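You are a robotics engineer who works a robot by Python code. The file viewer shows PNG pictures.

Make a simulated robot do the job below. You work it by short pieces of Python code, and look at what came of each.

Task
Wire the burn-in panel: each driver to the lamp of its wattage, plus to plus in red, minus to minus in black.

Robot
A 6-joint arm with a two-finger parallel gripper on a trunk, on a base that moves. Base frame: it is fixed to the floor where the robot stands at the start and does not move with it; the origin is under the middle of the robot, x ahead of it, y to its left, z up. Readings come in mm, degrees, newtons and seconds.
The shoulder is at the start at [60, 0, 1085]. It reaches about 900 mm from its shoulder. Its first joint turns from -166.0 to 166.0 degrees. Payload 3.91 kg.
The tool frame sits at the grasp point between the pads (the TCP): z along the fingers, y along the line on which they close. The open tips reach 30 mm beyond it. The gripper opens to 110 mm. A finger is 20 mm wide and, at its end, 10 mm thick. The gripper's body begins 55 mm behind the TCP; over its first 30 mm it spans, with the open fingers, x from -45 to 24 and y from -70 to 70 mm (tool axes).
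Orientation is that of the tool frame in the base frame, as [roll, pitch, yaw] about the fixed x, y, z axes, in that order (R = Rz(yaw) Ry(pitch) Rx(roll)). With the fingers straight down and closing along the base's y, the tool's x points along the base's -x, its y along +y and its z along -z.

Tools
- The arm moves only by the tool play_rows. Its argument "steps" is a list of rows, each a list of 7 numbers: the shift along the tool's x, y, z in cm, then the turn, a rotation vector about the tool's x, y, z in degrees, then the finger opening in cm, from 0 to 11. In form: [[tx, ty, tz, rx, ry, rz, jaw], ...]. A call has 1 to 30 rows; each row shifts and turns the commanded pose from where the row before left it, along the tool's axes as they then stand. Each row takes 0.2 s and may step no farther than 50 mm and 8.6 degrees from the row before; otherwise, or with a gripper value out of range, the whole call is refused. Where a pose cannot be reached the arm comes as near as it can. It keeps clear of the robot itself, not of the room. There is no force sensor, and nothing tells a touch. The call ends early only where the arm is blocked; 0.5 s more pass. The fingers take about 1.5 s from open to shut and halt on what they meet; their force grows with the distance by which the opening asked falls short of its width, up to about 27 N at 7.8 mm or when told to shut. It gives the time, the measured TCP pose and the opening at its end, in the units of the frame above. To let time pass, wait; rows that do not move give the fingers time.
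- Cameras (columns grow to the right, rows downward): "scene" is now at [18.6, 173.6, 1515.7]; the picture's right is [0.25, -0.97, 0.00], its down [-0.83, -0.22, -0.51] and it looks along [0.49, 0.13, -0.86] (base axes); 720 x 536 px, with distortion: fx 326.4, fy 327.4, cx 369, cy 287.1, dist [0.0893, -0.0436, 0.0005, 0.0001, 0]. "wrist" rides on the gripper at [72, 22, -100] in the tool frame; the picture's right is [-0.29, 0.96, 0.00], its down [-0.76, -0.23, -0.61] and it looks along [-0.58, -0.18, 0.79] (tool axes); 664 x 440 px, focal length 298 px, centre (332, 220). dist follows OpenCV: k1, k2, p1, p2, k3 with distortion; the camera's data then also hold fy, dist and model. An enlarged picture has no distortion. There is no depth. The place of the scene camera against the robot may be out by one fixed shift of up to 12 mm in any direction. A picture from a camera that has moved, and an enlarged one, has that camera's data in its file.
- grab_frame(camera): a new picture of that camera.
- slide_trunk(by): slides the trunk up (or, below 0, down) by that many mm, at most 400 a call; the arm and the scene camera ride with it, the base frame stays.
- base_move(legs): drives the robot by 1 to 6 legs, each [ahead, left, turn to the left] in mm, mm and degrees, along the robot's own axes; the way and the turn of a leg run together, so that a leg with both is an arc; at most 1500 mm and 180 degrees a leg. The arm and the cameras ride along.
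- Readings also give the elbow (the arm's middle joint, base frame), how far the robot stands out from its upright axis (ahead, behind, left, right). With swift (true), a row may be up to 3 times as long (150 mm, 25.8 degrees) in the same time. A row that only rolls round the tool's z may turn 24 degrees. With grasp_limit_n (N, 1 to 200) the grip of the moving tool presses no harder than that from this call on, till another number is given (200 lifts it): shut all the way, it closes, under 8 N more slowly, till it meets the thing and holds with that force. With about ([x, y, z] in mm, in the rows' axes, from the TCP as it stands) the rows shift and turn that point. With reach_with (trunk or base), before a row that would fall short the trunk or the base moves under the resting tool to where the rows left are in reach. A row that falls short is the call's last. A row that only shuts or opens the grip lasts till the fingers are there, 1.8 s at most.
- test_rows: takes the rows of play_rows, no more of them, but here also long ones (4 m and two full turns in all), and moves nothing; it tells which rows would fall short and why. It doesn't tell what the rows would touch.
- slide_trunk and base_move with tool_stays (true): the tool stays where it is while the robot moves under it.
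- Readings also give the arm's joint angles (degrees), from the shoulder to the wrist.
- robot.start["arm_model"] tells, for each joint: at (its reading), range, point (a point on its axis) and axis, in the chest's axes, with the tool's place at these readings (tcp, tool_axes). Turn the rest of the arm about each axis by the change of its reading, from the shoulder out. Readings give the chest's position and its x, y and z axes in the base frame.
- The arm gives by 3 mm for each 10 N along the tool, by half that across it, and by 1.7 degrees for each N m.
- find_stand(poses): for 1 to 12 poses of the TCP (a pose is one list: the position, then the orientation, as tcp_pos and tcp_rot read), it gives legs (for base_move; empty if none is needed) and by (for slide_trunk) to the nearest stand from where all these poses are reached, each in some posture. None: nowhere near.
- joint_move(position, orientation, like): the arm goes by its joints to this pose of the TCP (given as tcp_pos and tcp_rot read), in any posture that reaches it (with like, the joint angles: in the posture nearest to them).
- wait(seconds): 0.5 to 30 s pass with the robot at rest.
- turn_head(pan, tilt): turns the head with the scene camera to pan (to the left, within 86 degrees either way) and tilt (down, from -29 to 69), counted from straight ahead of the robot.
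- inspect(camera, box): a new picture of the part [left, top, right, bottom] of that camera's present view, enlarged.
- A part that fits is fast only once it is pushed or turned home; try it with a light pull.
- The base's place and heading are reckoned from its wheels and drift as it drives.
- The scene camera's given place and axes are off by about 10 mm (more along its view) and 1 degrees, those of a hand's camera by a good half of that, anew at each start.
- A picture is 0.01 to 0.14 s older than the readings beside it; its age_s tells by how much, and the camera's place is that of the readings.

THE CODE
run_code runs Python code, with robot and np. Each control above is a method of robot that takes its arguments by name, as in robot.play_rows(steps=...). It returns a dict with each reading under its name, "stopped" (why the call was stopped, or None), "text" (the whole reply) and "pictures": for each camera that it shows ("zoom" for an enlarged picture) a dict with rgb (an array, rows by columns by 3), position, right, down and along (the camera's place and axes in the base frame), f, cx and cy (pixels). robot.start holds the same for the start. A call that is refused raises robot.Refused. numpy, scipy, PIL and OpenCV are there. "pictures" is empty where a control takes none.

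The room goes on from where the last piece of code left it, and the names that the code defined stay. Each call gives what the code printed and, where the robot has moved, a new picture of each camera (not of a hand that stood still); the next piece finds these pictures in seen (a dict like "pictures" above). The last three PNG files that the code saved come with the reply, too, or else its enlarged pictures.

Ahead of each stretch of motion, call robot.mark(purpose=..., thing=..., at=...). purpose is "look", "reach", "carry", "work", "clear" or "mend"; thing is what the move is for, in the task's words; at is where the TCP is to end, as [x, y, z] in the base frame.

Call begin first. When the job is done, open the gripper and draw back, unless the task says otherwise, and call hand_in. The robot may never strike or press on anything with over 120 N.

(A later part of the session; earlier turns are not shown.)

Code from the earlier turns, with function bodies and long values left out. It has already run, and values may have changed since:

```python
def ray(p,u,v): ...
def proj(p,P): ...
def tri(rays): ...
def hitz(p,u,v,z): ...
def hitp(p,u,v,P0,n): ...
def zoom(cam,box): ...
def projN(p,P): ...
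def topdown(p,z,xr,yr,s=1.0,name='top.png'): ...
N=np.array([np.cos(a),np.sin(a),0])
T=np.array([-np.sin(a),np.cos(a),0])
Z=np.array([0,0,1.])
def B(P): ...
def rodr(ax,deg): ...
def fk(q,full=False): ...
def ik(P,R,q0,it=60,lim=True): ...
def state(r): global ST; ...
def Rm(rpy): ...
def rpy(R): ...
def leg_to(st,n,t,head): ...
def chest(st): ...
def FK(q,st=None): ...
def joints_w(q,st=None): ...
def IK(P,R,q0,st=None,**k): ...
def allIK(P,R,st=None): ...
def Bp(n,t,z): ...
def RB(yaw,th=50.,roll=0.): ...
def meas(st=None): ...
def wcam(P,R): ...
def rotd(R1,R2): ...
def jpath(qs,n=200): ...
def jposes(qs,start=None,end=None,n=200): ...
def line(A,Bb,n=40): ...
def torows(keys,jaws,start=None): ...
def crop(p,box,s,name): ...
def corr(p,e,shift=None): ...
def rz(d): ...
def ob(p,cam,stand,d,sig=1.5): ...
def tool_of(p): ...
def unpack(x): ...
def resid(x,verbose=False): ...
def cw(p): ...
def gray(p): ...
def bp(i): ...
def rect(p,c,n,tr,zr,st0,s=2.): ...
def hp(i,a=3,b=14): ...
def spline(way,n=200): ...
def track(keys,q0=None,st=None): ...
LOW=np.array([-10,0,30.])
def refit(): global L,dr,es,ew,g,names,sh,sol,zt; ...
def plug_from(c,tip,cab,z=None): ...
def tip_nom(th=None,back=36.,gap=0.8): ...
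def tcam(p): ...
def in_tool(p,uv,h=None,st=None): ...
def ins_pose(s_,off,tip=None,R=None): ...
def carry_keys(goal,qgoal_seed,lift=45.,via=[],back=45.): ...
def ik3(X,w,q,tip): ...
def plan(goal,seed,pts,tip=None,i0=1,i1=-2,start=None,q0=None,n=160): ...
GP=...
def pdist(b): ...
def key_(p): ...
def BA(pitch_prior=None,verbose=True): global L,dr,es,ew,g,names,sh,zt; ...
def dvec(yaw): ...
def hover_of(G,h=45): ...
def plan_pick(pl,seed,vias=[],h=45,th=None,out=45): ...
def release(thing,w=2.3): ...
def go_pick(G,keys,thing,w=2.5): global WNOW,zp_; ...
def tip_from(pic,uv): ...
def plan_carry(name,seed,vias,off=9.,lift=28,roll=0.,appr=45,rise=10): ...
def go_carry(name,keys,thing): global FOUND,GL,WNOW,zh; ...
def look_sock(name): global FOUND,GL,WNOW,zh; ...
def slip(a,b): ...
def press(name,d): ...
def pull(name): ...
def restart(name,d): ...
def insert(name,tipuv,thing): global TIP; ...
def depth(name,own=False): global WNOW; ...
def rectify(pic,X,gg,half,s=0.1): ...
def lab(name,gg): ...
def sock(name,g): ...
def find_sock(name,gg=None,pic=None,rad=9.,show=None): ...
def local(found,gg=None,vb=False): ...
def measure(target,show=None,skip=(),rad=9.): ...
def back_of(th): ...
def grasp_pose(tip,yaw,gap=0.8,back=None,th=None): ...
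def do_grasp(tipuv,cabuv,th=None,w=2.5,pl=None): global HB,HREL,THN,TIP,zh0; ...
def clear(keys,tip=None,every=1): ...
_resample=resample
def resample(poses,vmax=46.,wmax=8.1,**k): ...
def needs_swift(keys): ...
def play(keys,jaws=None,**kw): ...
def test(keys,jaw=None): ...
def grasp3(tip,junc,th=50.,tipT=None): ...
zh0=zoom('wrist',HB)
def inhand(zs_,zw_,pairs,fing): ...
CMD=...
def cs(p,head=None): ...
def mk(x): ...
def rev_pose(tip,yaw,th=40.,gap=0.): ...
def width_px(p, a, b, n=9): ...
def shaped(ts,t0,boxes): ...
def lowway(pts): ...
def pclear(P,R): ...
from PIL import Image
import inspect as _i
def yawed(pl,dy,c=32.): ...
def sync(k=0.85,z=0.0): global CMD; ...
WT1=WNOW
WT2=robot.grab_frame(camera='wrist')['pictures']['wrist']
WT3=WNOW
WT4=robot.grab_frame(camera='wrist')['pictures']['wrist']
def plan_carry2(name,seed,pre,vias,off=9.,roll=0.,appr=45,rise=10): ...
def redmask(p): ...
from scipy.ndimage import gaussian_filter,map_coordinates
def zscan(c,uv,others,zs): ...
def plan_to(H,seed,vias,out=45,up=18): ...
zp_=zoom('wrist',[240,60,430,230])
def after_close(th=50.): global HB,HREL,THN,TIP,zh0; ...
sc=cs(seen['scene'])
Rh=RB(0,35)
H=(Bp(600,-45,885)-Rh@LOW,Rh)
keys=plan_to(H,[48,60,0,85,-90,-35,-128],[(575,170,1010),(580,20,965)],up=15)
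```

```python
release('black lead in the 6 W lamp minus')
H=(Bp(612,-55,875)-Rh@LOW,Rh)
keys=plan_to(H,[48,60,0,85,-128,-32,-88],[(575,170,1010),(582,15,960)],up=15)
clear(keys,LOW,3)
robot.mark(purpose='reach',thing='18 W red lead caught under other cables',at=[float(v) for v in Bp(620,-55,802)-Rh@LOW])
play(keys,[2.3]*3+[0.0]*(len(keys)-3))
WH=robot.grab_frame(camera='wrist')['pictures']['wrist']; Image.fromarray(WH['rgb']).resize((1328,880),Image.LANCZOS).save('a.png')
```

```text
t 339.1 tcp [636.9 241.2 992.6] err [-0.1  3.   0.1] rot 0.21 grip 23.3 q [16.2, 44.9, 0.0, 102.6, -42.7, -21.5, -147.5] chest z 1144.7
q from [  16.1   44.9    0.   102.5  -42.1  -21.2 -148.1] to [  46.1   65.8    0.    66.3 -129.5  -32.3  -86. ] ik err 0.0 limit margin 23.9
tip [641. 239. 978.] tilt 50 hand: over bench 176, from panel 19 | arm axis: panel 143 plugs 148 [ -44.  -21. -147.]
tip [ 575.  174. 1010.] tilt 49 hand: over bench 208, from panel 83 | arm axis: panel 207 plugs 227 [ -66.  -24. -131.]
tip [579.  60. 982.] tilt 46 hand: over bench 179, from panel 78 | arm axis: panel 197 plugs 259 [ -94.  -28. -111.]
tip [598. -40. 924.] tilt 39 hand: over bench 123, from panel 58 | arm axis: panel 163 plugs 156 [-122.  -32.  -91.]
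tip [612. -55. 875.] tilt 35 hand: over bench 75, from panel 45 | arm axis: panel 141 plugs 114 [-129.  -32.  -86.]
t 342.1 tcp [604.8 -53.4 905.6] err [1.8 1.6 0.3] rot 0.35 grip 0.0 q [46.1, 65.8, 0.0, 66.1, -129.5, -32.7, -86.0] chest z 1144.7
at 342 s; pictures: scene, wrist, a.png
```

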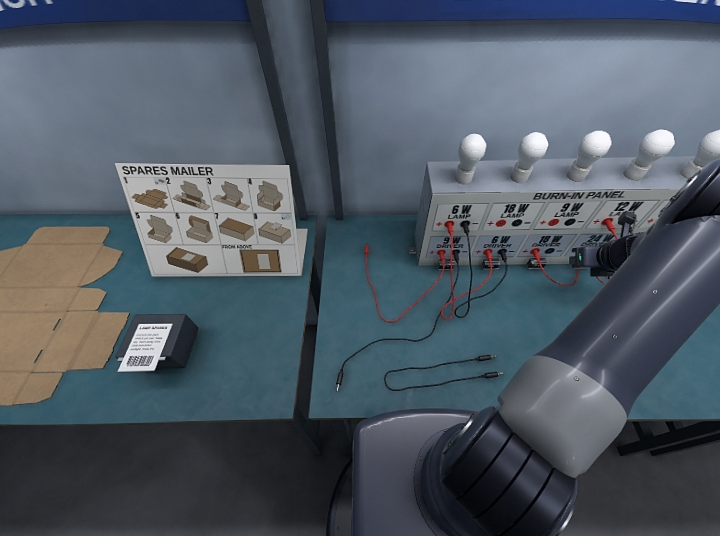

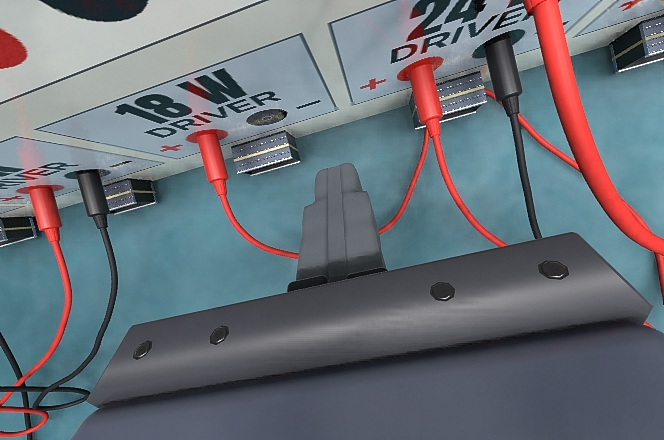

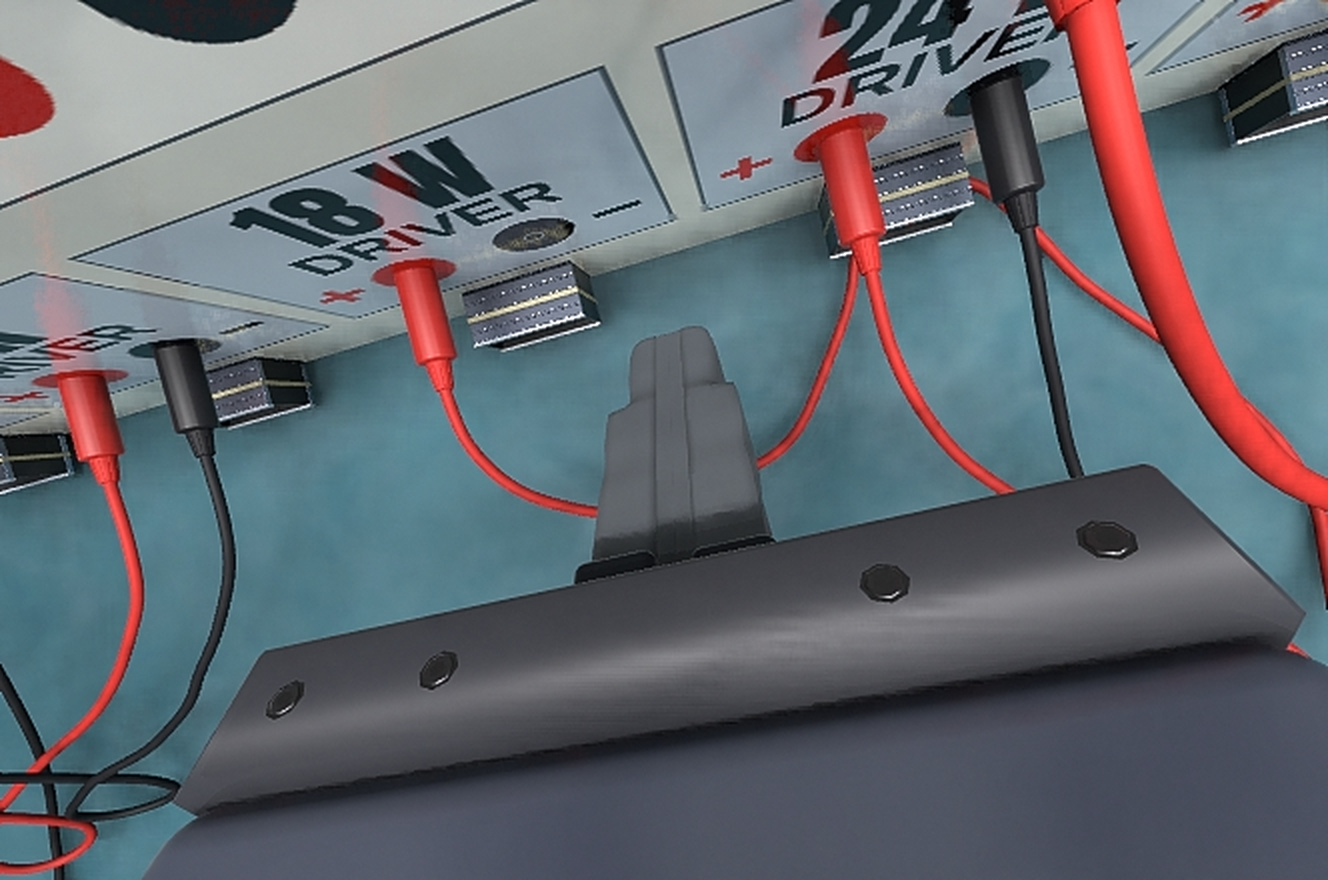

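```python
zs=zoom('scene',[520,240,600,300]); Image.fromarray(zs['rgb']).save('a.png')
def zscan2(c,uv,pic,cp,zs_):
    m=gaussian_filter(redmask(pic).astype(float),5.0); sc=[]
    for z_ in zs_:
        u=proj(cp,hitz(c,*uv,z_)); sc.append(map_coordinates(m,[[u[1]],[u[0]]],order=1,cval=0)[0])
    sc=np.array(sc); i=[k for k in range(1,len(zs_)-1) if sc[k]>=sc[k-1] and sc[k]>sc[k+1] and sc[k]>0.25]
    return [B(hitz(c,*uv,zs_[k])).round().tolist() for k in i]
for uv in [(228,215),(245,238),(270,251),(295,256),(383,230),(400,215),(415,180),(426,145)]:
    print(uv,zscan2(cw(WH),uv,zs,cs(zs),np.arange(795,880,0.5)))
```

```text
(228, 215) [[620.0, 21.0, 864.0]]
(245, 238) [[604.0, 16.0, 859.0]]
(270, 251) [[592.0, 6.0, 851.0]]
(295, 256) [[584.0, -7.0, 844.0]]
(383, 230) [[585.0, -67.0, 816.0], [590.0, -68.0, 860.0]]
(400, 215) [[593.0, -82.0, 807.0], [594.0, -81.0, 828.0]]
(415, 180) [[615.0, -97.0, 819.0]]
(426, 145) [[637.0, -111.0, 812.0]]
at 342 s; pictures: a.png
```

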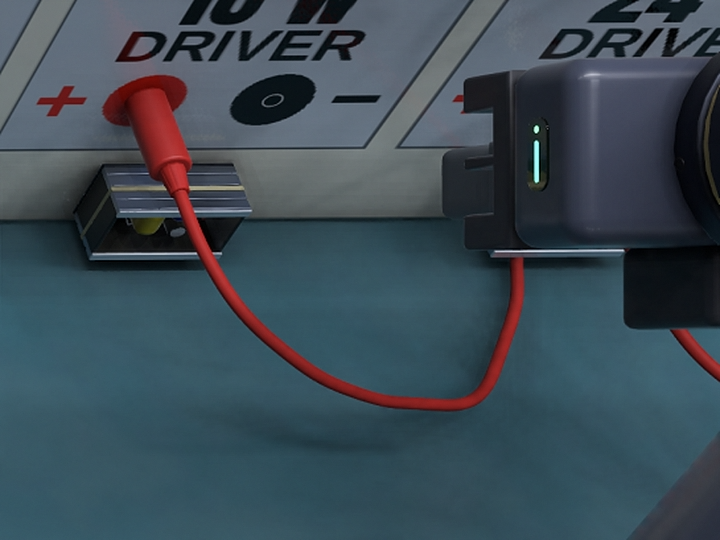

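```python
sync(0.8)
FC=np.array([[x,y,30.] for x in (-10,10) for y in (-10,10)])
Re=RB(-68,35); goal=(Bp(372,112,802)-Re@LOW,Re); print([q.round() for q in allIK(*goal)])
st0=(Bp(612,-47,802)-Rh@LOW,Rh)
q0,_=IK(*st0,ST['joint angles'])
poses,qs=plan(goal,[40,65,0,110,-120,30,-20],[(560,-38,802),(460,15,802),(380,102,802)],tip=LOW,start=st0,q0=q0)
poses=[(p+(802.0-(p+FC@R.T)[:,2].min())*Z,R) for p,R in poses]
down=resample(line(tuple(CMD),st0),vmax=25)
drag=_resample(poses,16,6,start=st0) if 'start' in _i.signature(_resample).parameters else None
```

```text
sync [1.4 1.3 0. ]
[array([  27.,   64.,    0.,  122., -144.,   40.,    7.])]
q from [  45.6   74.4    0.    63.8 -120.9  -28.5  -95.6] to [  27.    64.     0.   122.3 -144.1   40.     6.5] ik err 0.0 limit margin 19.9
at 342 s; pictures: none, as the robot has not moved
```

```python
drag=_resample(poses,17,5.5)
allk=down+drag; print(len(down),len(drag))
qs,e=track(allk)
for (p,R),q in list(zip(allk,qs))[::2]:
    zb=B(R[:,2]); b=np.array([B(x) for x in p+GP[:7]@R.T])
    print(B(p+30*R[:,2]).round(),'tilt %.0f dir %.0f'%(np.degrees(np.arccos(-zb[2])),np.degrees(np.arctan2(zb[1],zb[0]))),'rail low %.0f'%b[:,2].min(),'low %.1f'%(p+FC@R.T)[:,2].min(),q[4:].round())
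print(test(allk[:30],0.0))
```

```text
6 22
[621. -53. 872.] tilt 35 dir -0 rail low 928 low 866.0 [-129.  -32.  -87.]
[621. -50. 836.] tilt 35 dir -0 rail low 892 low 830.0 [-124.  -30.  -92.]
[620. -47. 812.] tilt 35 dir -0 rail low 868 low 806.0 [-121.  -29.  -95.]
[613. -46. 808.] tilt 35 dir -0 rail low 864 low 802.0 [-119.  -28.  -98.]
[583. -42. 808.] tilt 35 dir -0 rail low 864 low 802.0 [-114.  -28. -106.]
[557. -35. 807.] tilt 32 dir -4 rail low 866 low 802.0 [-112.  -24. -104.]
[533. -27. 807.] tilt 28 dir -13 rail low 870 low 802.0 [-116.  -17.  -92.]
[509. -16. 806.] tilt 25 dir -26 rail low 873 low 802.0 [-120.   -9.  -78.]
[482.  -1. 806.] tilt 23 dir -41 rail low 872 low 802.0 [-125.   -1.  -63.]
[456.  17. 807.] tilt 25 dir -56 rail low 868 low 802.0 [-128.    9.  -48.]
[432.  39. 808.] tilt 28 dir -64 rail low 865 low 802.0 [-133.   18.  -31.]
[411.  63. 808.] tilt 31 dir -68 rail low 863 low 802.0 [-138.   27.  -16.]
[390.  87. 808.] tilt 34 dir -68 rail low 863 low 802.0 [-142.   35.   -1.]
[377. 102. 808.] tilt 35 dir -68 rail low 864 low 802.0 [-144.   40.    6.]
every row is in reach
at 342 s; pictures: scene, wrist
```

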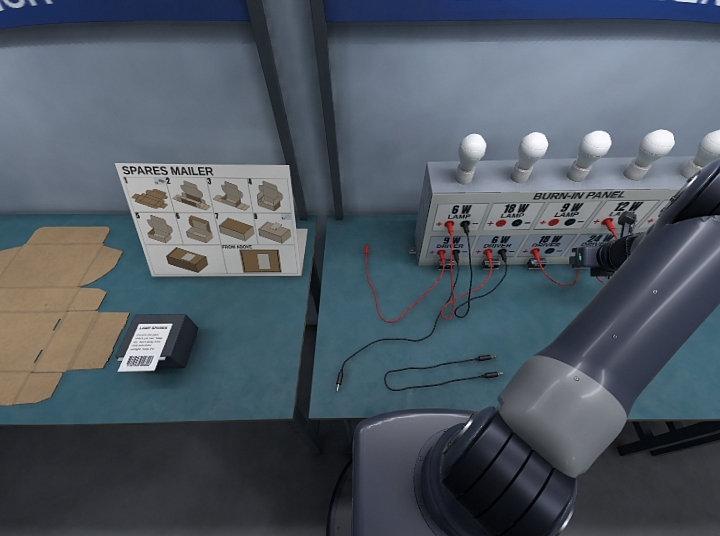

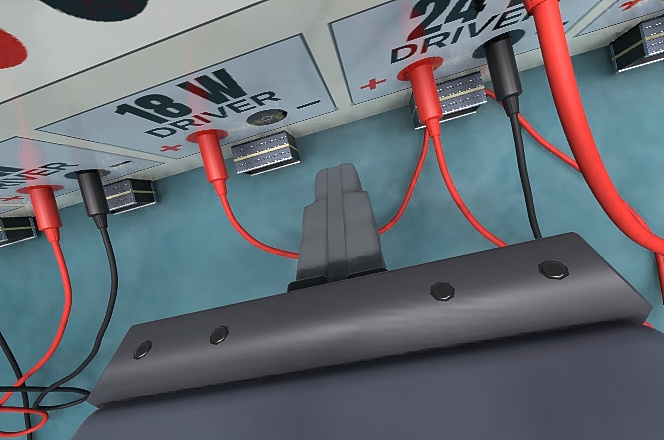

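```python
i_=int(np.argmin([abs(B(p+30*R[:,2])[0]-452) for p,R in poses]))
k1=_resample(line(tuple(CMD),st0),25,6,eout=(0.7,0.4))+_resample(poses[:i_+1],18,5.5)
robot.mark(purpose='work',thing='draw the 18 W red lead out from under the other cables',at=[float(v) for v in poses[-1][0]])
play(k1,0.0)
Image.fromarray(robot.grab_frame(camera='wrist')['pictures']['wrist']['rgb']).resize((1328,880),Image.LANCZOS).save('a.png')
```

```text
t 346.5 tcp [444.2  29.8 834.2] err [-1.  -1.5  0. ] rot 0.16 grip 0.0 q [39.0, 60.6, 0.0, 101.7, -130.2, 10.1, -44.4] chest z 1144.7
at 347 s; pictures: scene, wrist, a.png
```

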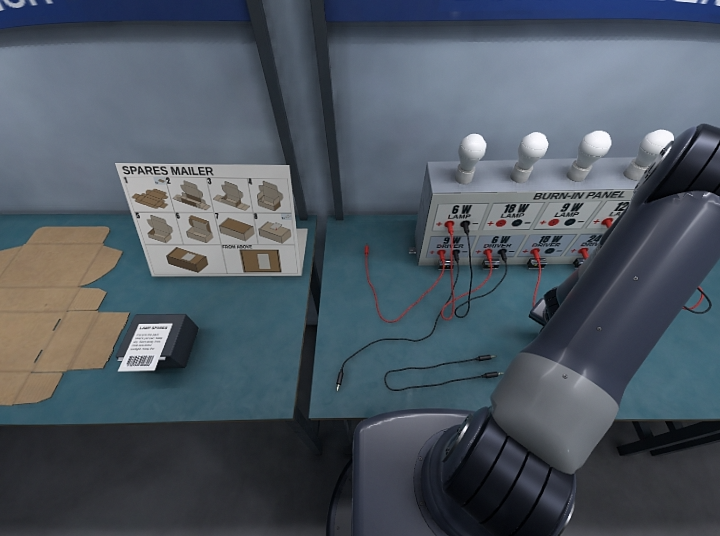

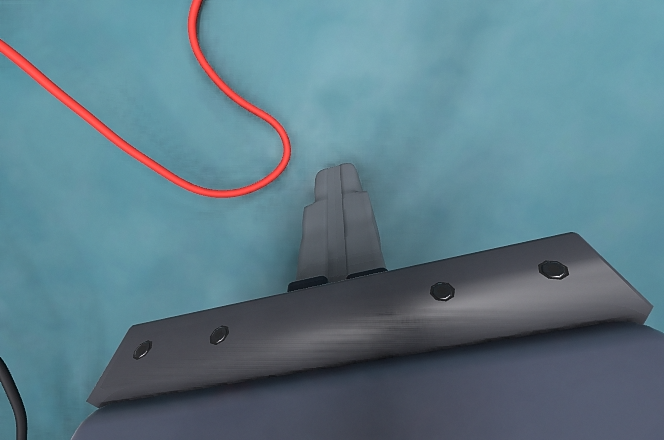

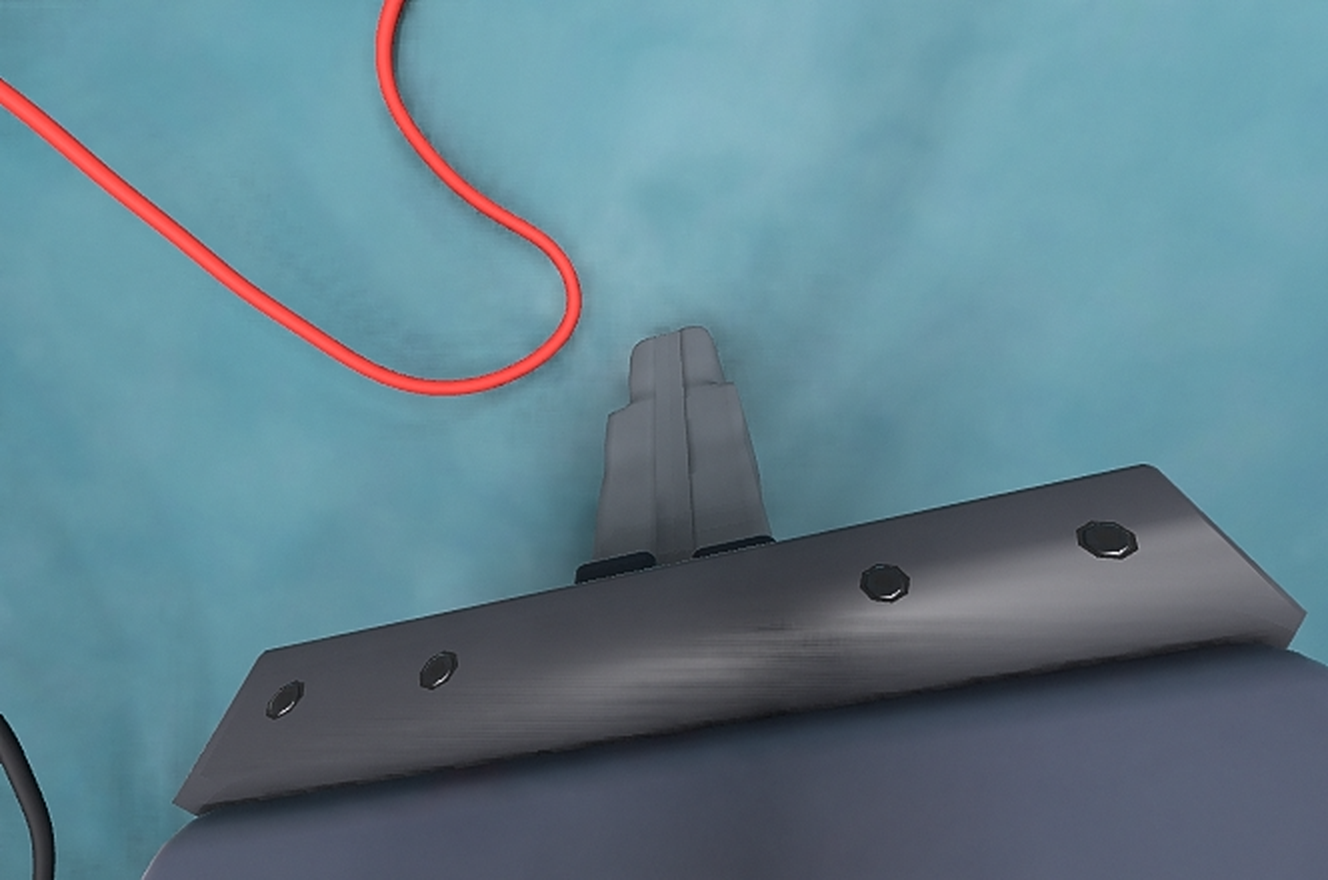

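```python
WN=robot.grab_frame(camera='wrist')['pictures']['wrist']
pts=[(0,46),(100,125),(180,183),(220,194),(265,181),(287,150),(272,121),(235,97),(205,62),(193,25),(198,2)]
for uv in pts: print(uv,B(hitz(cw(WN),*uv,802)).round(),B(hitz(cw(WN),*uv,825)).round())
zs=zoom('scene',[510,235,600,305]); Image.fromarray(zs['rgb']).save('a.png')
```

```text
(0, 46) [633.  40. 802.] [608.  36. 825.]
(100, 125) [576.  53. 802.] [559.  47. 825.]
(180, 183) [527.  61. 802.] [517.  54. 825.]
(220, 194) [505.  57. 802.] [498.  50. 825.]
(265, 181) [487.  39. 802.] [482.  34. 825.]
(287, 150) [483.  19. 802.] [480.  17. 825.]
(272, 121) [497.   9. 802.] [491.   9. 825.]
(235, 97) [518.   7. 802.] [509.   8. 825.]
(205, 62) [538.  -1. 802.] [527.   1. 825.]
(193, 25) [550. -13. 802.] [537. -10. 825.]
(198, 2) [551. -23. 802.] [538. -19. 825.]
at 347 s; pictures: a.png
```

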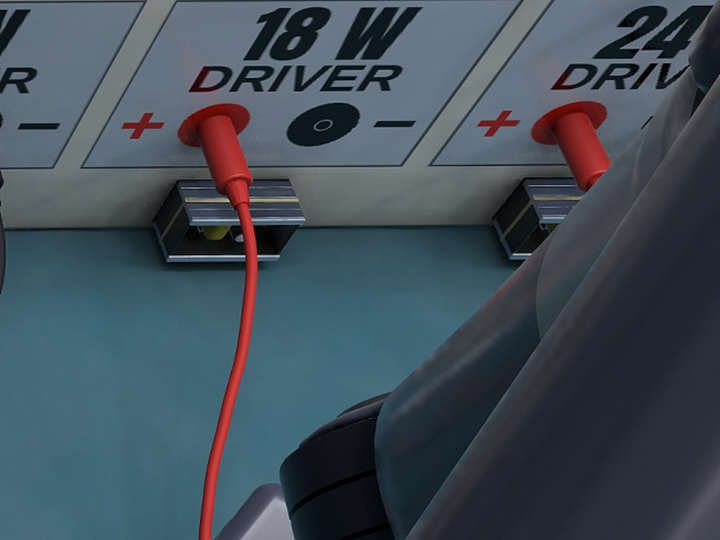

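```python
Rp=RB(-88,50); H=(Bp(546,-58,842)-Rp@LOW,Rp); print([q.round() for q in allIK(*H)])
poses,qs=plan(H,[30,70,0,75,-85,42,-50],[B(CMD[0]+CMD[1]@LOW)+[0,0,25],(495,0,860),(540,-48,856)],tip=LOW)
keys=resample(poses,vmax=40,wmax=7.5); clear(keys,LOW,1); print(test(keys,2.3))
```

```text
[array([ 27.,  70.,   0.,  77., -87.,  42., -46.]), array([ 27.,  70.,   0.,  77.,  93., -42., 134.])]
q from [  38.9   60.7    0.   101.4 -128.7   10.   -45.5] to [ 27.5  69.9   0.   76.8 -86.7  42.  -45.7] ik err 0.0 limit margin 35.3
tip [446.  27. 820.] tilt 25 hand: over bench 18, from panel 174 | arm axis: panel 256 plugs 235 [-120.    9.  -55.]
tip [450.  25. 838.] tilt 28 hand: over bench 35, from panel 168 | arm axis: panel 251 plugs 237 [-112.   12.  -58.]
tip [468.  16. 851.] tilt 33 hand: over bench 48, from panel 148 | arm axis: panel 232 plugs 225 [-107.   18.  -56.]
tip [488.   4. 859.] tilt 37 hand: over bench 56, from panel 125 | arm axis: panel 210 plugs 208 [-103.   23.  -53.]
tip [504.  -8. 860.] tilt 41 hand: over bench 57, from panel 106 | arm axis: panel 190 plugs 190 [-98.  29. -51.]
tip [519. -22. 859.] tilt 44 hand: over bench 57, from panel 89 | arm axis: panel 171 plugs 172 [-94.  33. -49.]
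tip [531. -36. 858.] tilt 48 hand: over bench 57, from panel 75 | arm axis: panel 152 plugs 156 [-90.  38. -47.]
tip [539. -46. 856.] tilt 50 hand: over bench 56, from panel 66 | arm axis: panel 139 plugs 145 [-87.  42. -45.]
tip [544. -54. 849.] tilt 50 hand: over bench 48, from panel 60 | arm axis: panel 133 plugs 132 [-87.  42. -46.]
tip [546. -58. 842.] tilt 50 hand: over bench 42, from panel 59 | arm axis: panel 131 plugs 126 [-87.  42. -46.]
every row is in reach
at 347 s; pictures: scene, wrist
```

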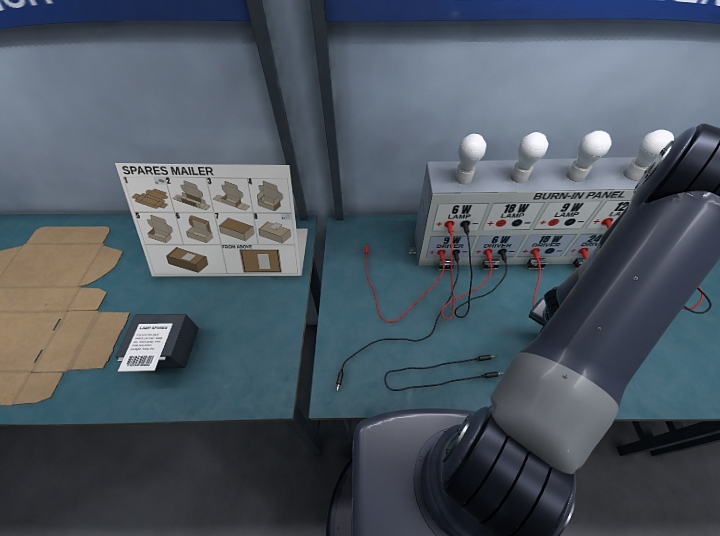

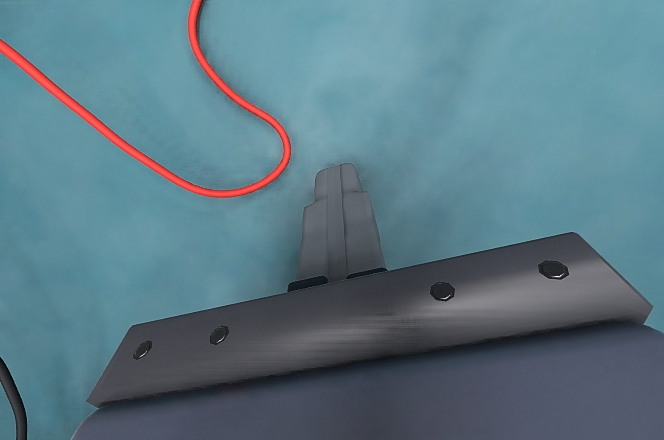

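```python
robot.mark(purpose='mend',thing='pinch the 18 W red lead that slipped off the fingers',at=[float(v) for v in Bp(546,-70,800)-Rp@LOW])
play(keys,2.6)
WN=robot.grab_frame(camera='wrist')['pictures']['wrist']; Image.fromarray(WN['rgb']).resize((1328,880),Image.LANCZOS).save('a.png')
```

```text
t 349.3 tcp [544.9 -42.2 868.3] err [-0.5 -0.8 -0.6] rot 0.51 grip 26.1 q [27.5, 69.7, 0.0, 77.3, -87.5, 41.7, -45.0] chest z 1144.7
at 349 s; pictures: scene, wrist, a.png
```

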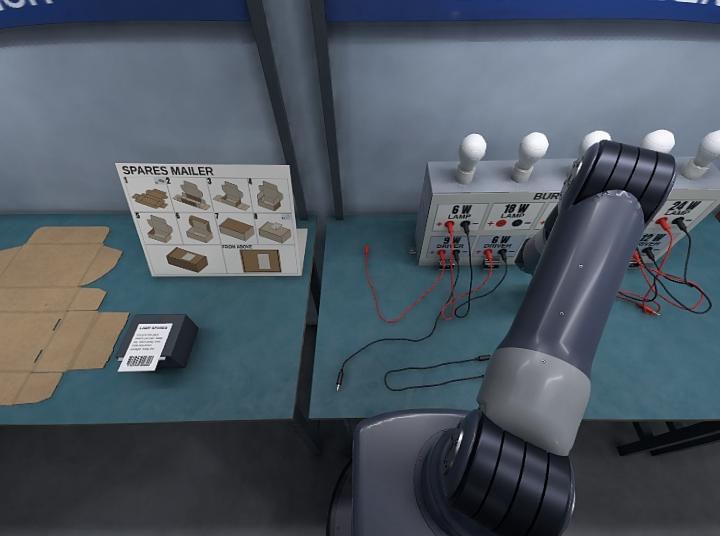

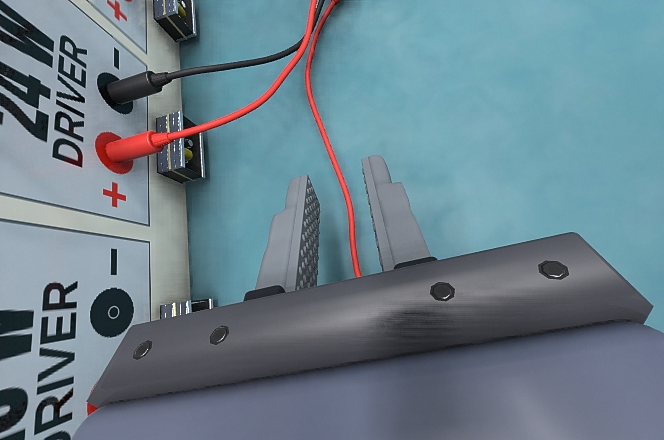

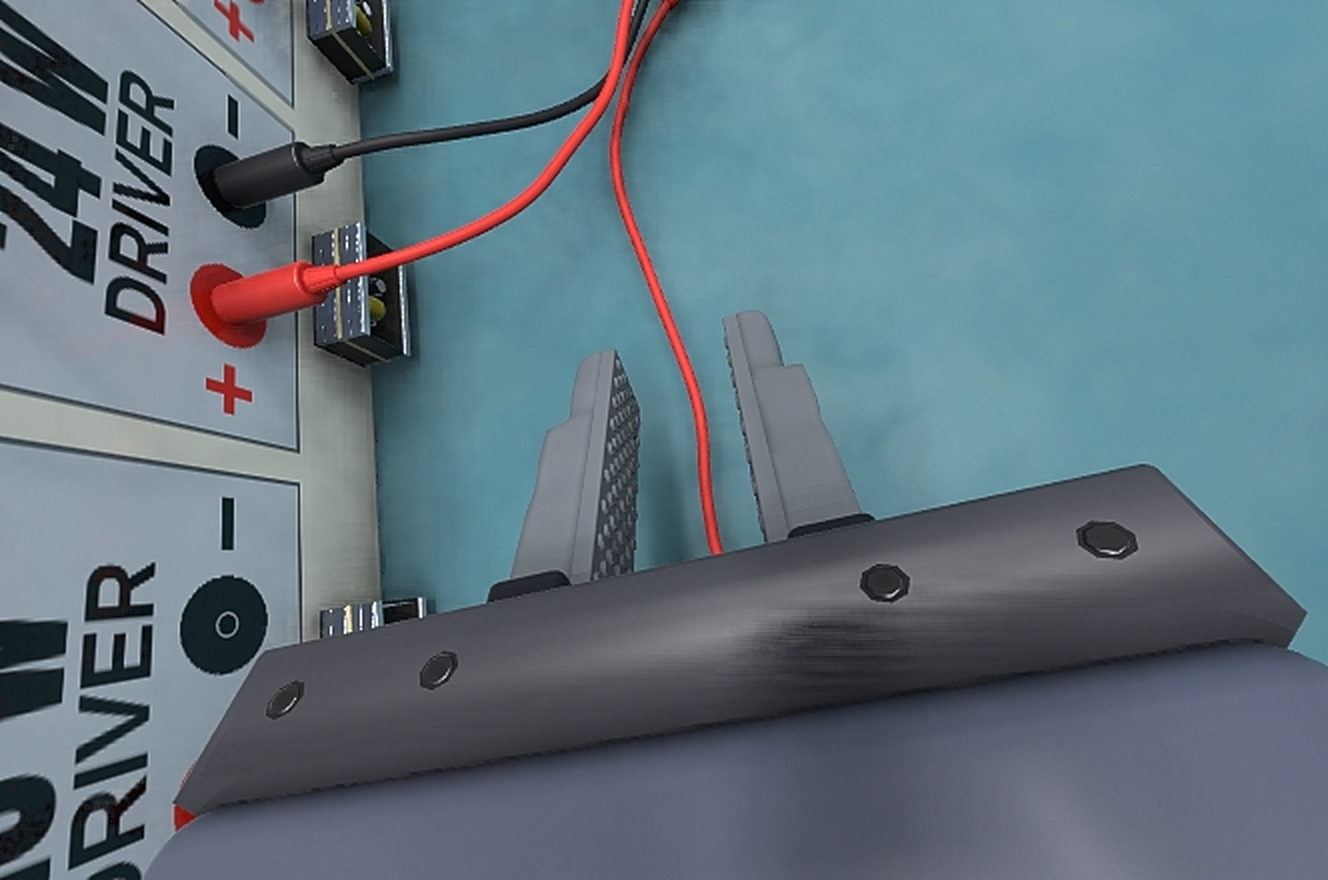

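```python
for uv in [(356,270),(352,220),(346,190),(333,160),(320,125),(308,85),(313,45),(333,5)]:
    print(uv,B(hitz(cw(WN),*uv,802)).round())
zs=zoom('scene',[605,270,685,330]); Image.fromarray(zs['rgb']).save('a.png')
```

```text
(356, 270) [551. -23. 802.]
(352, 220) [548. -55. 802.]
(346, 190) [548. -76. 802.]
(333, 160) [ 554. -100.  802.]
(320, 125) [ 559. -129.  802.]
(308, 85) [ 563. -164.  802.]
(313, 45) [ 554. -197.  802.]
(333, 5) [ 533. -228.  802.]
at 349 s; pictures: a.png
```

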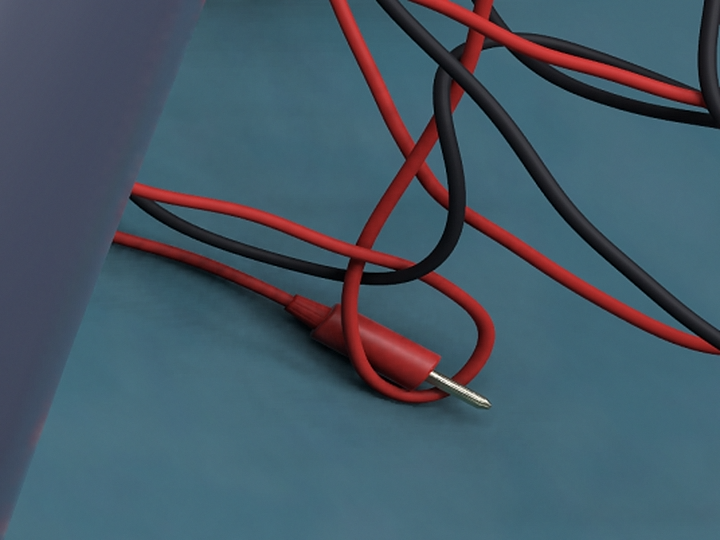

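```python
sync(0.7)
Rp=RB(-80,50); G=(Bp(553.5,-98,800.0)-Rp@LOW,Rp)
play(resample(spline([tuple(CMD),(G[0]+14*Z+8*T,Rp),G]),vmax=26),2.4); play([tuple(CMD)],0.0)
Image.fromarray(robot.grab_frame(camera='wrist')['pictures']['wrist']['rgb']).resize((1328,880),Image.LANCZOS).save('a.png')
```

```text
sync [-0.4 -0.6 -0. ]
t 350.7 tcp [551.3 -81.9 826.5] err [ 0.6 -0.2 -0.4] rot 0.14 grip 24.3 q [32.6, 76.2, 0.0, 72.0, -100.0, 35.0, -42.9] chest z 1144.7
t 351.4 tcp [551.6 -81.9 827.7] err [ 1.  -0.2  0.8] rot 0.47 grip 2.0 q [32.6, 76.1, 0.0, 72.2, -100.6, 34.8, -42.7] chest z 1144.7
at 352 s; pictures: scene, wrist, a.png
```

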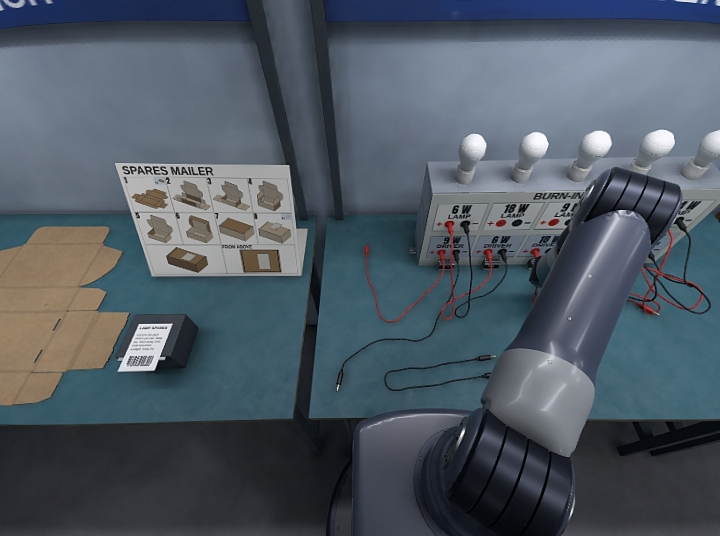

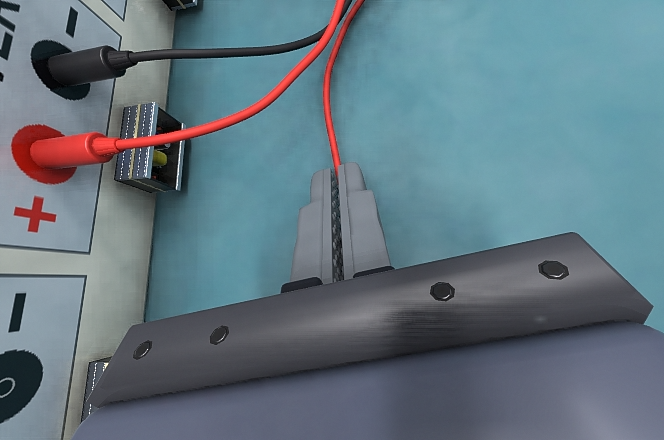

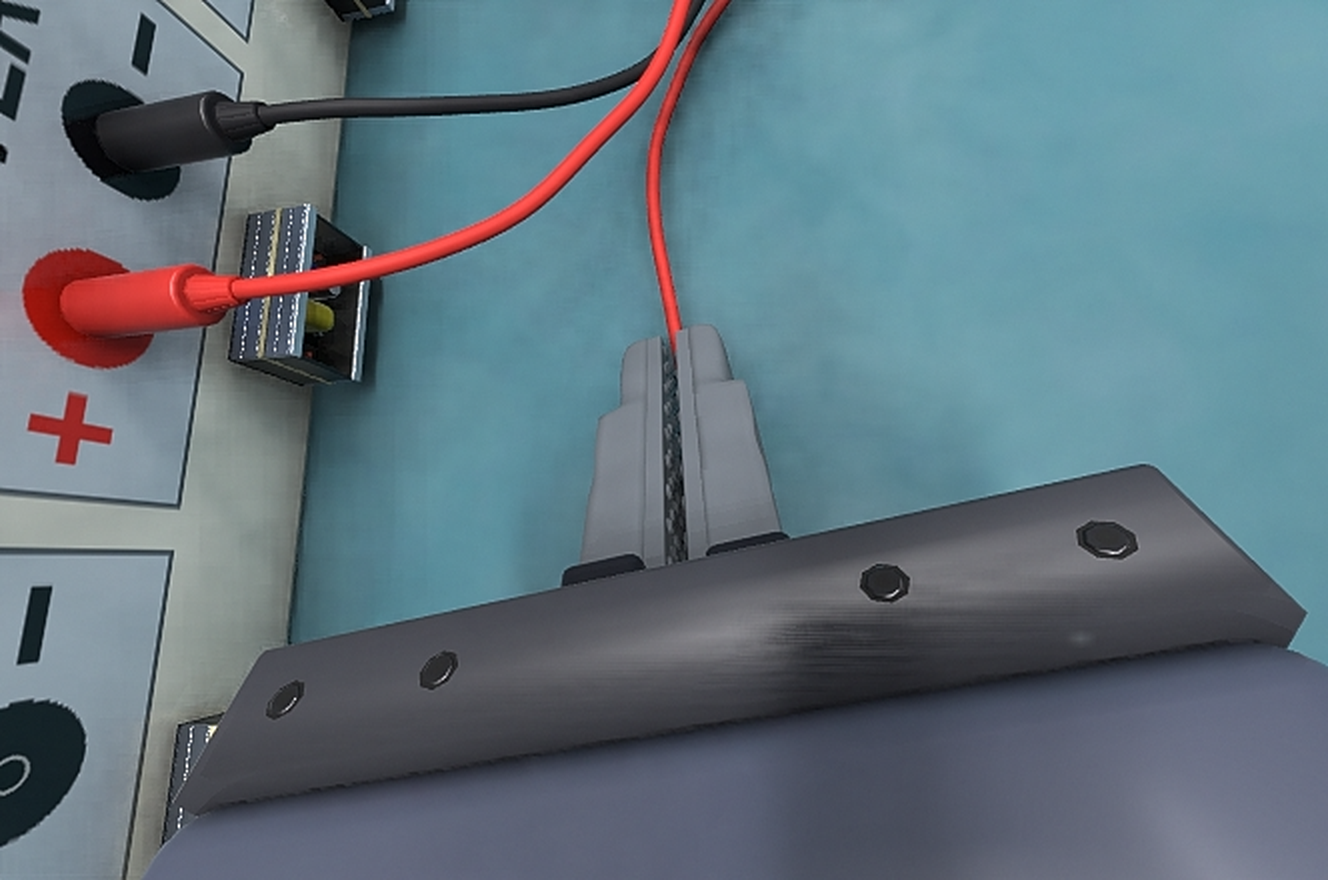

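```python
way=lowway([(550,-80,808,RB(-80,50)),(525,-25,820,RB(-76,50)),(470,35,824,RB(-68,50)),(420,78,810,RB(-64,50))])
keys=resample(spline(way),vmax=20,wmax=6); clear(keys,LOW,3); t_=test(keys,0.0); print(t_); assert 'every row' in t_
robot.mark(purpose='work',thing='draw the 18 W red lead out from under the other cables',at=[float(v) for v in keys[-1][0]])
play(keys,0.0)
WN=robot.grab_frame(camera='wrist')['pictures']['wrist']; Image.fromarray(WN['rgb']).resize((1328,880),Image.LANCZOS).save('a.png')
```

```text
tip [552. -91. 804.] tilt 50 hand: over bench 3, from panel 59 | arm axis: panel 140 plugs 105 [-101.   35.  -42.]
tip [536. -44. 817.] tilt 50 hand: over bench 17, from panel 78 | arm axis: panel 161 plugs 137 [-108.   37.  -32.]
tip [505.   1. 822.] tilt 50 hand: over bench 22, from panel 114 | arm axis: panel 201 plugs 168 [-121.   40.  -18.]
tip [466.  39. 824.] tilt 50 hand: over bench 24, from panel 159 | arm axis: panel 249 plugs 214 [-134.   45.   -6.]
tip [429.  71. 814.] tilt 50 hand: over bench 13, from panel 199 | arm axis: panel 287 plugs 252 [-142.   53.    3.]
tip [420.  78. 810.] tilt 50 hand: over bench 10, from panel 209 | arm axis: panel 286 plugs 262 [-143.   55.    5.]
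every row is in reach
t 355.2 tcp [412.1  93.4 836.9] err [-0.6  0.5 -0. ] rot 0.12 grip 1.8 q [24.1, 69.7, 0.0, 117.0, -143.3, 55.4, 5.3] chest z 1144.7
at 355 s; pictures: scene, wrist, a.png
```

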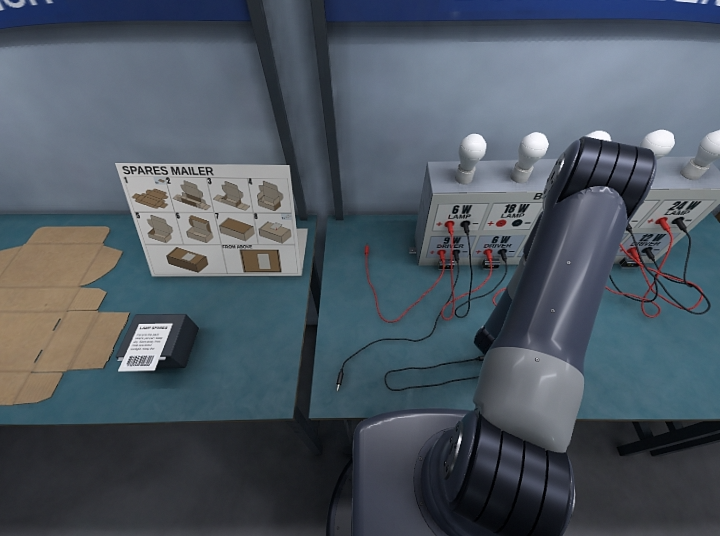

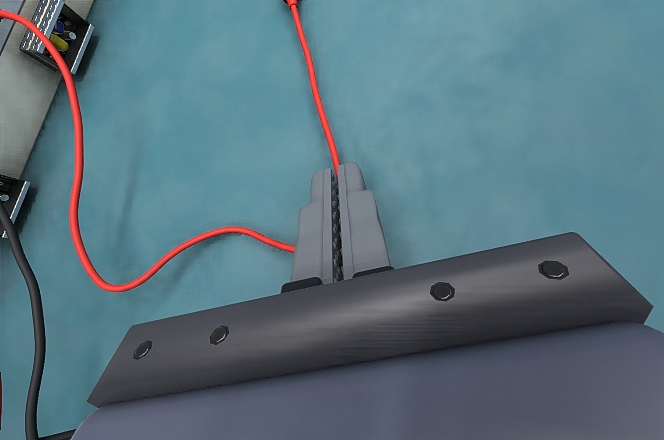

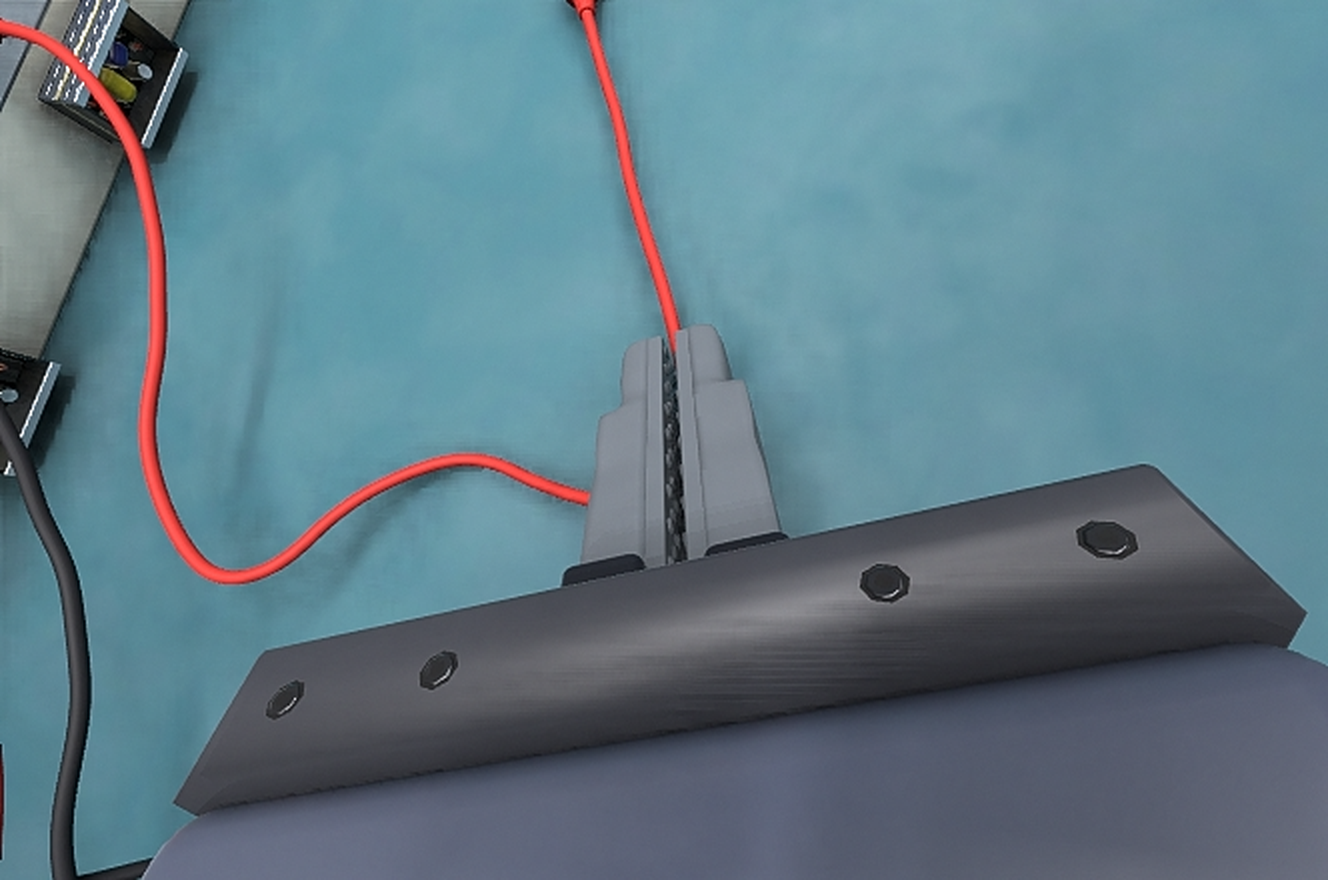

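```python
J=hitz(cw(WN),294,6,805.8); J2=hitz(cw(WN),305,50,804); d_=J-J2; d_[2]=0; d_/=np.linalg.norm(d_); yaw=np.degrees(np.arctan2(d_@T,d_@N)); print(B(J),yaw)
pl=(J+55*d_,yaw); G=grasp_pose(*pl,gap=0.2); H=hover_of(G,45); print([q.round() for q in allIK(*H)])
robot.mark(purpose='clear',thing='cable of the 18 W red lead',at=[float(v) for v in CMD[0]+30*Z])
play([(CMD[0]-3*Z,CMD[1])],2.0)
keys=resample(spline([tuple(CMD),(CMD[0]+30*Z-8*CMD[1][:,2],CMD[1]),((CMD[0]+H[0])/2+36*Z,H[1]),H]),vmax=40)
clear(keys,LOW,2); t_=test(keys,2.4); print(t_); assert 'every row' in t_
go_pick(G,keys,'free end of the 18 W red lead',w=2.4)
Image.fromarray(zp_['rgb']).save('a.png')
```

```text
[484.7 -42.3 805.8] -62.675482151668675
[array([  38.,   63.,    0.,   99., -145.,   34.,  -14.]), array([ 38.,  63.,   0.,  99.,  35., -34., 166.])]
t 355.9 tcp [412.6  93.7 834.2] err [-0.1  0.8  0.3] rot 0.14 grip 20.0 q [24.1, 70.2, 0.0, 116.7, -143.3, 55.6, 5.4] chest z 1144.7
tip [418.  82. 822.] tilt 50 hand: over bench 22, from panel 211 | arm axis: panel 293 plugs 267 [-142.   55.    5.]
tip [435.  51. 860.] tilt 50 hand: over bench 60, from panel 195 | arm axis: panel 288 plugs 258 [-143.   47.   -3.]
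tip [468. -11. 864.] tilt 50 hand: over bench 64, from panel 163 | arm axis: panel 256 plugs 237 [-145.   38.  -10.]
tip [487. -47. 854.] tilt 50 hand: over bench 54, from panel 144 | arm axis: panel 237 plugs 217 [-145.   34.  -14.]
tip [490. -52. 852.] tilt 50 hand: over bench 52, from panel 141 | arm axis: panel 234 plugs 212 [-145.   34.  -14.]
every row is in reach
t 358.0 tcp [483.  -38.2 878.8] err [ 0.7 -0.5 -0.1] rot 0.10 grip 23.7 q [38.1, 62.6, 0.0, 98.7, -144.8, 33.8, -14.0] chest z 1144.7
at 358 s; pictures: scene, wrist, a.png
```

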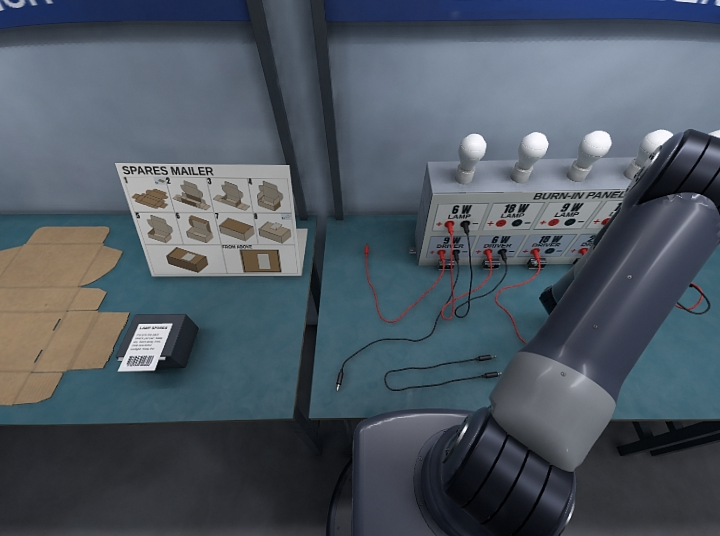

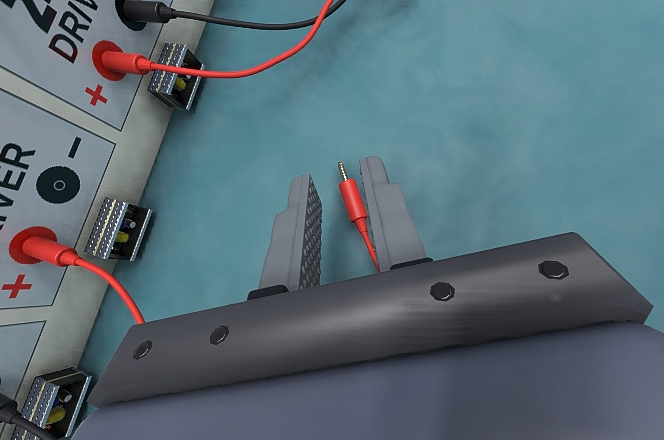

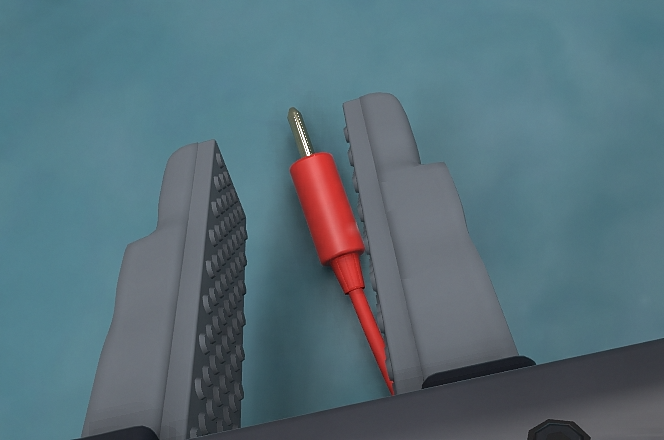

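```python
pl0=plug_from(cw(zp_),(292,108),(355,291))
for dy in (0,-2,-4):
    G=grasp_pose(*yawed(pl0,dy),gap=0); print(dy,IK(*G,ST['joint angles']))
```

```text
plug tip [510.4 -88.  805.8] yaw -56.8 len 54.1
0 (array([  41. ,   70.9,    0. ,   94.8, -159.4,   36.5,   -6.5]), np.float64(7.118175357841604e-05))
-2 (array([  40.2,   70.9,    0. ,   94.5, -155.6,   36.5,   -7.8]), np.float64(9.10587321858221e-05))
-4 (array([  39.3,   71. ,    0. ,   94.1, -151.7,   36.5,   -9.1]), np.float64(0.04747816032550378))
at 358 s; pictures: none, as the robot has not moved
```

```python
sync(0.6)
do_grasp(None,None,w=2.4,pl=yawed(pl0,-1))
Image.fromarray(zh0['rgb']).save('a.png')
keys=plan_carry('L2+',[28,46,0,99,-61,-24,-140],[(512,-55,900),(545,55,968)],rise=3)
clear(keys,None,2); print(test(keys,0.0))
```

```text
sync [ 0.4 -0.3 -0. ]
t 359.3 tcp [481.9 -44.4 827.3] err [-0.3 -0.1  0.1] rot 0.25 grip 23.7 q [40.6, 70.7, 0.0, 95.0, -157.6, 36.6, -7.3] chest z 1144.7
t 360.1 tcp [482.  -44.7 827.3] err [-0.2 -0.5  0.1] rot 0.33 grip 11.3 q [40.6, 70.7, 0.0, 95.2, -157.5, 36.7, -7.3] chest z 1144.7
axis rel. TCP [-20.6 -21.7 -21.2]
q from [  40.6   70.9    0.    94.7 -157.5   36.5   -7.1] to [  28.6   45.4    0.   101.3  -59.9  -24.9 -141.7] ik err 0.0 limit margin 6.5
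tip [510. -89. 822.] tilt 50 hand: over bench 16, from panel 146 | arm axis: panel 241 plugs 204 [-157.   35.   -8.]
tip [511. -71. 879.] tilt 45 hand: over bench 73, from panel 142 | arm axis: panel 233 plugs 229 [-142.   25.  -29.]
tip [518. -22. 931.] tilt 38 hand: over bench 129, from panel 145 | arm axis: panel 232 plugs 265 [-120.   11.  -60.]
tip [536.  34. 963.] tilt 36 hand: over bench 164, from panel 140 | arm axis: panel 234 plugs 266 [-103.   -1.  -84.]
tip [559.  86. 971.] tilt 38 hand: over bench 172, from panel 126 | arm axis: panel 231 plugs 255 [ -84.  -12. -111.]
tip [592. 138. 974.] tilt 44 hand: over bench 170, from panel 100 | arm axis: panel 217 plugs 227 [ -68.  -22. -133.]
tip [639. 150. 973.] tilt 50 hand: over bench 167, from panel 57 | arm axis: panel 181 plugs 191 [ -59.  -27. -145.]
tip [662. 150. 971.] tilt 50 hand: over bench 165, from panel 34 | arm axis: panel 158 plugs 174 [ -60.  -25. -142.]
every row is in reach
at 360 s; pictures: scene, wrist, a.png
```

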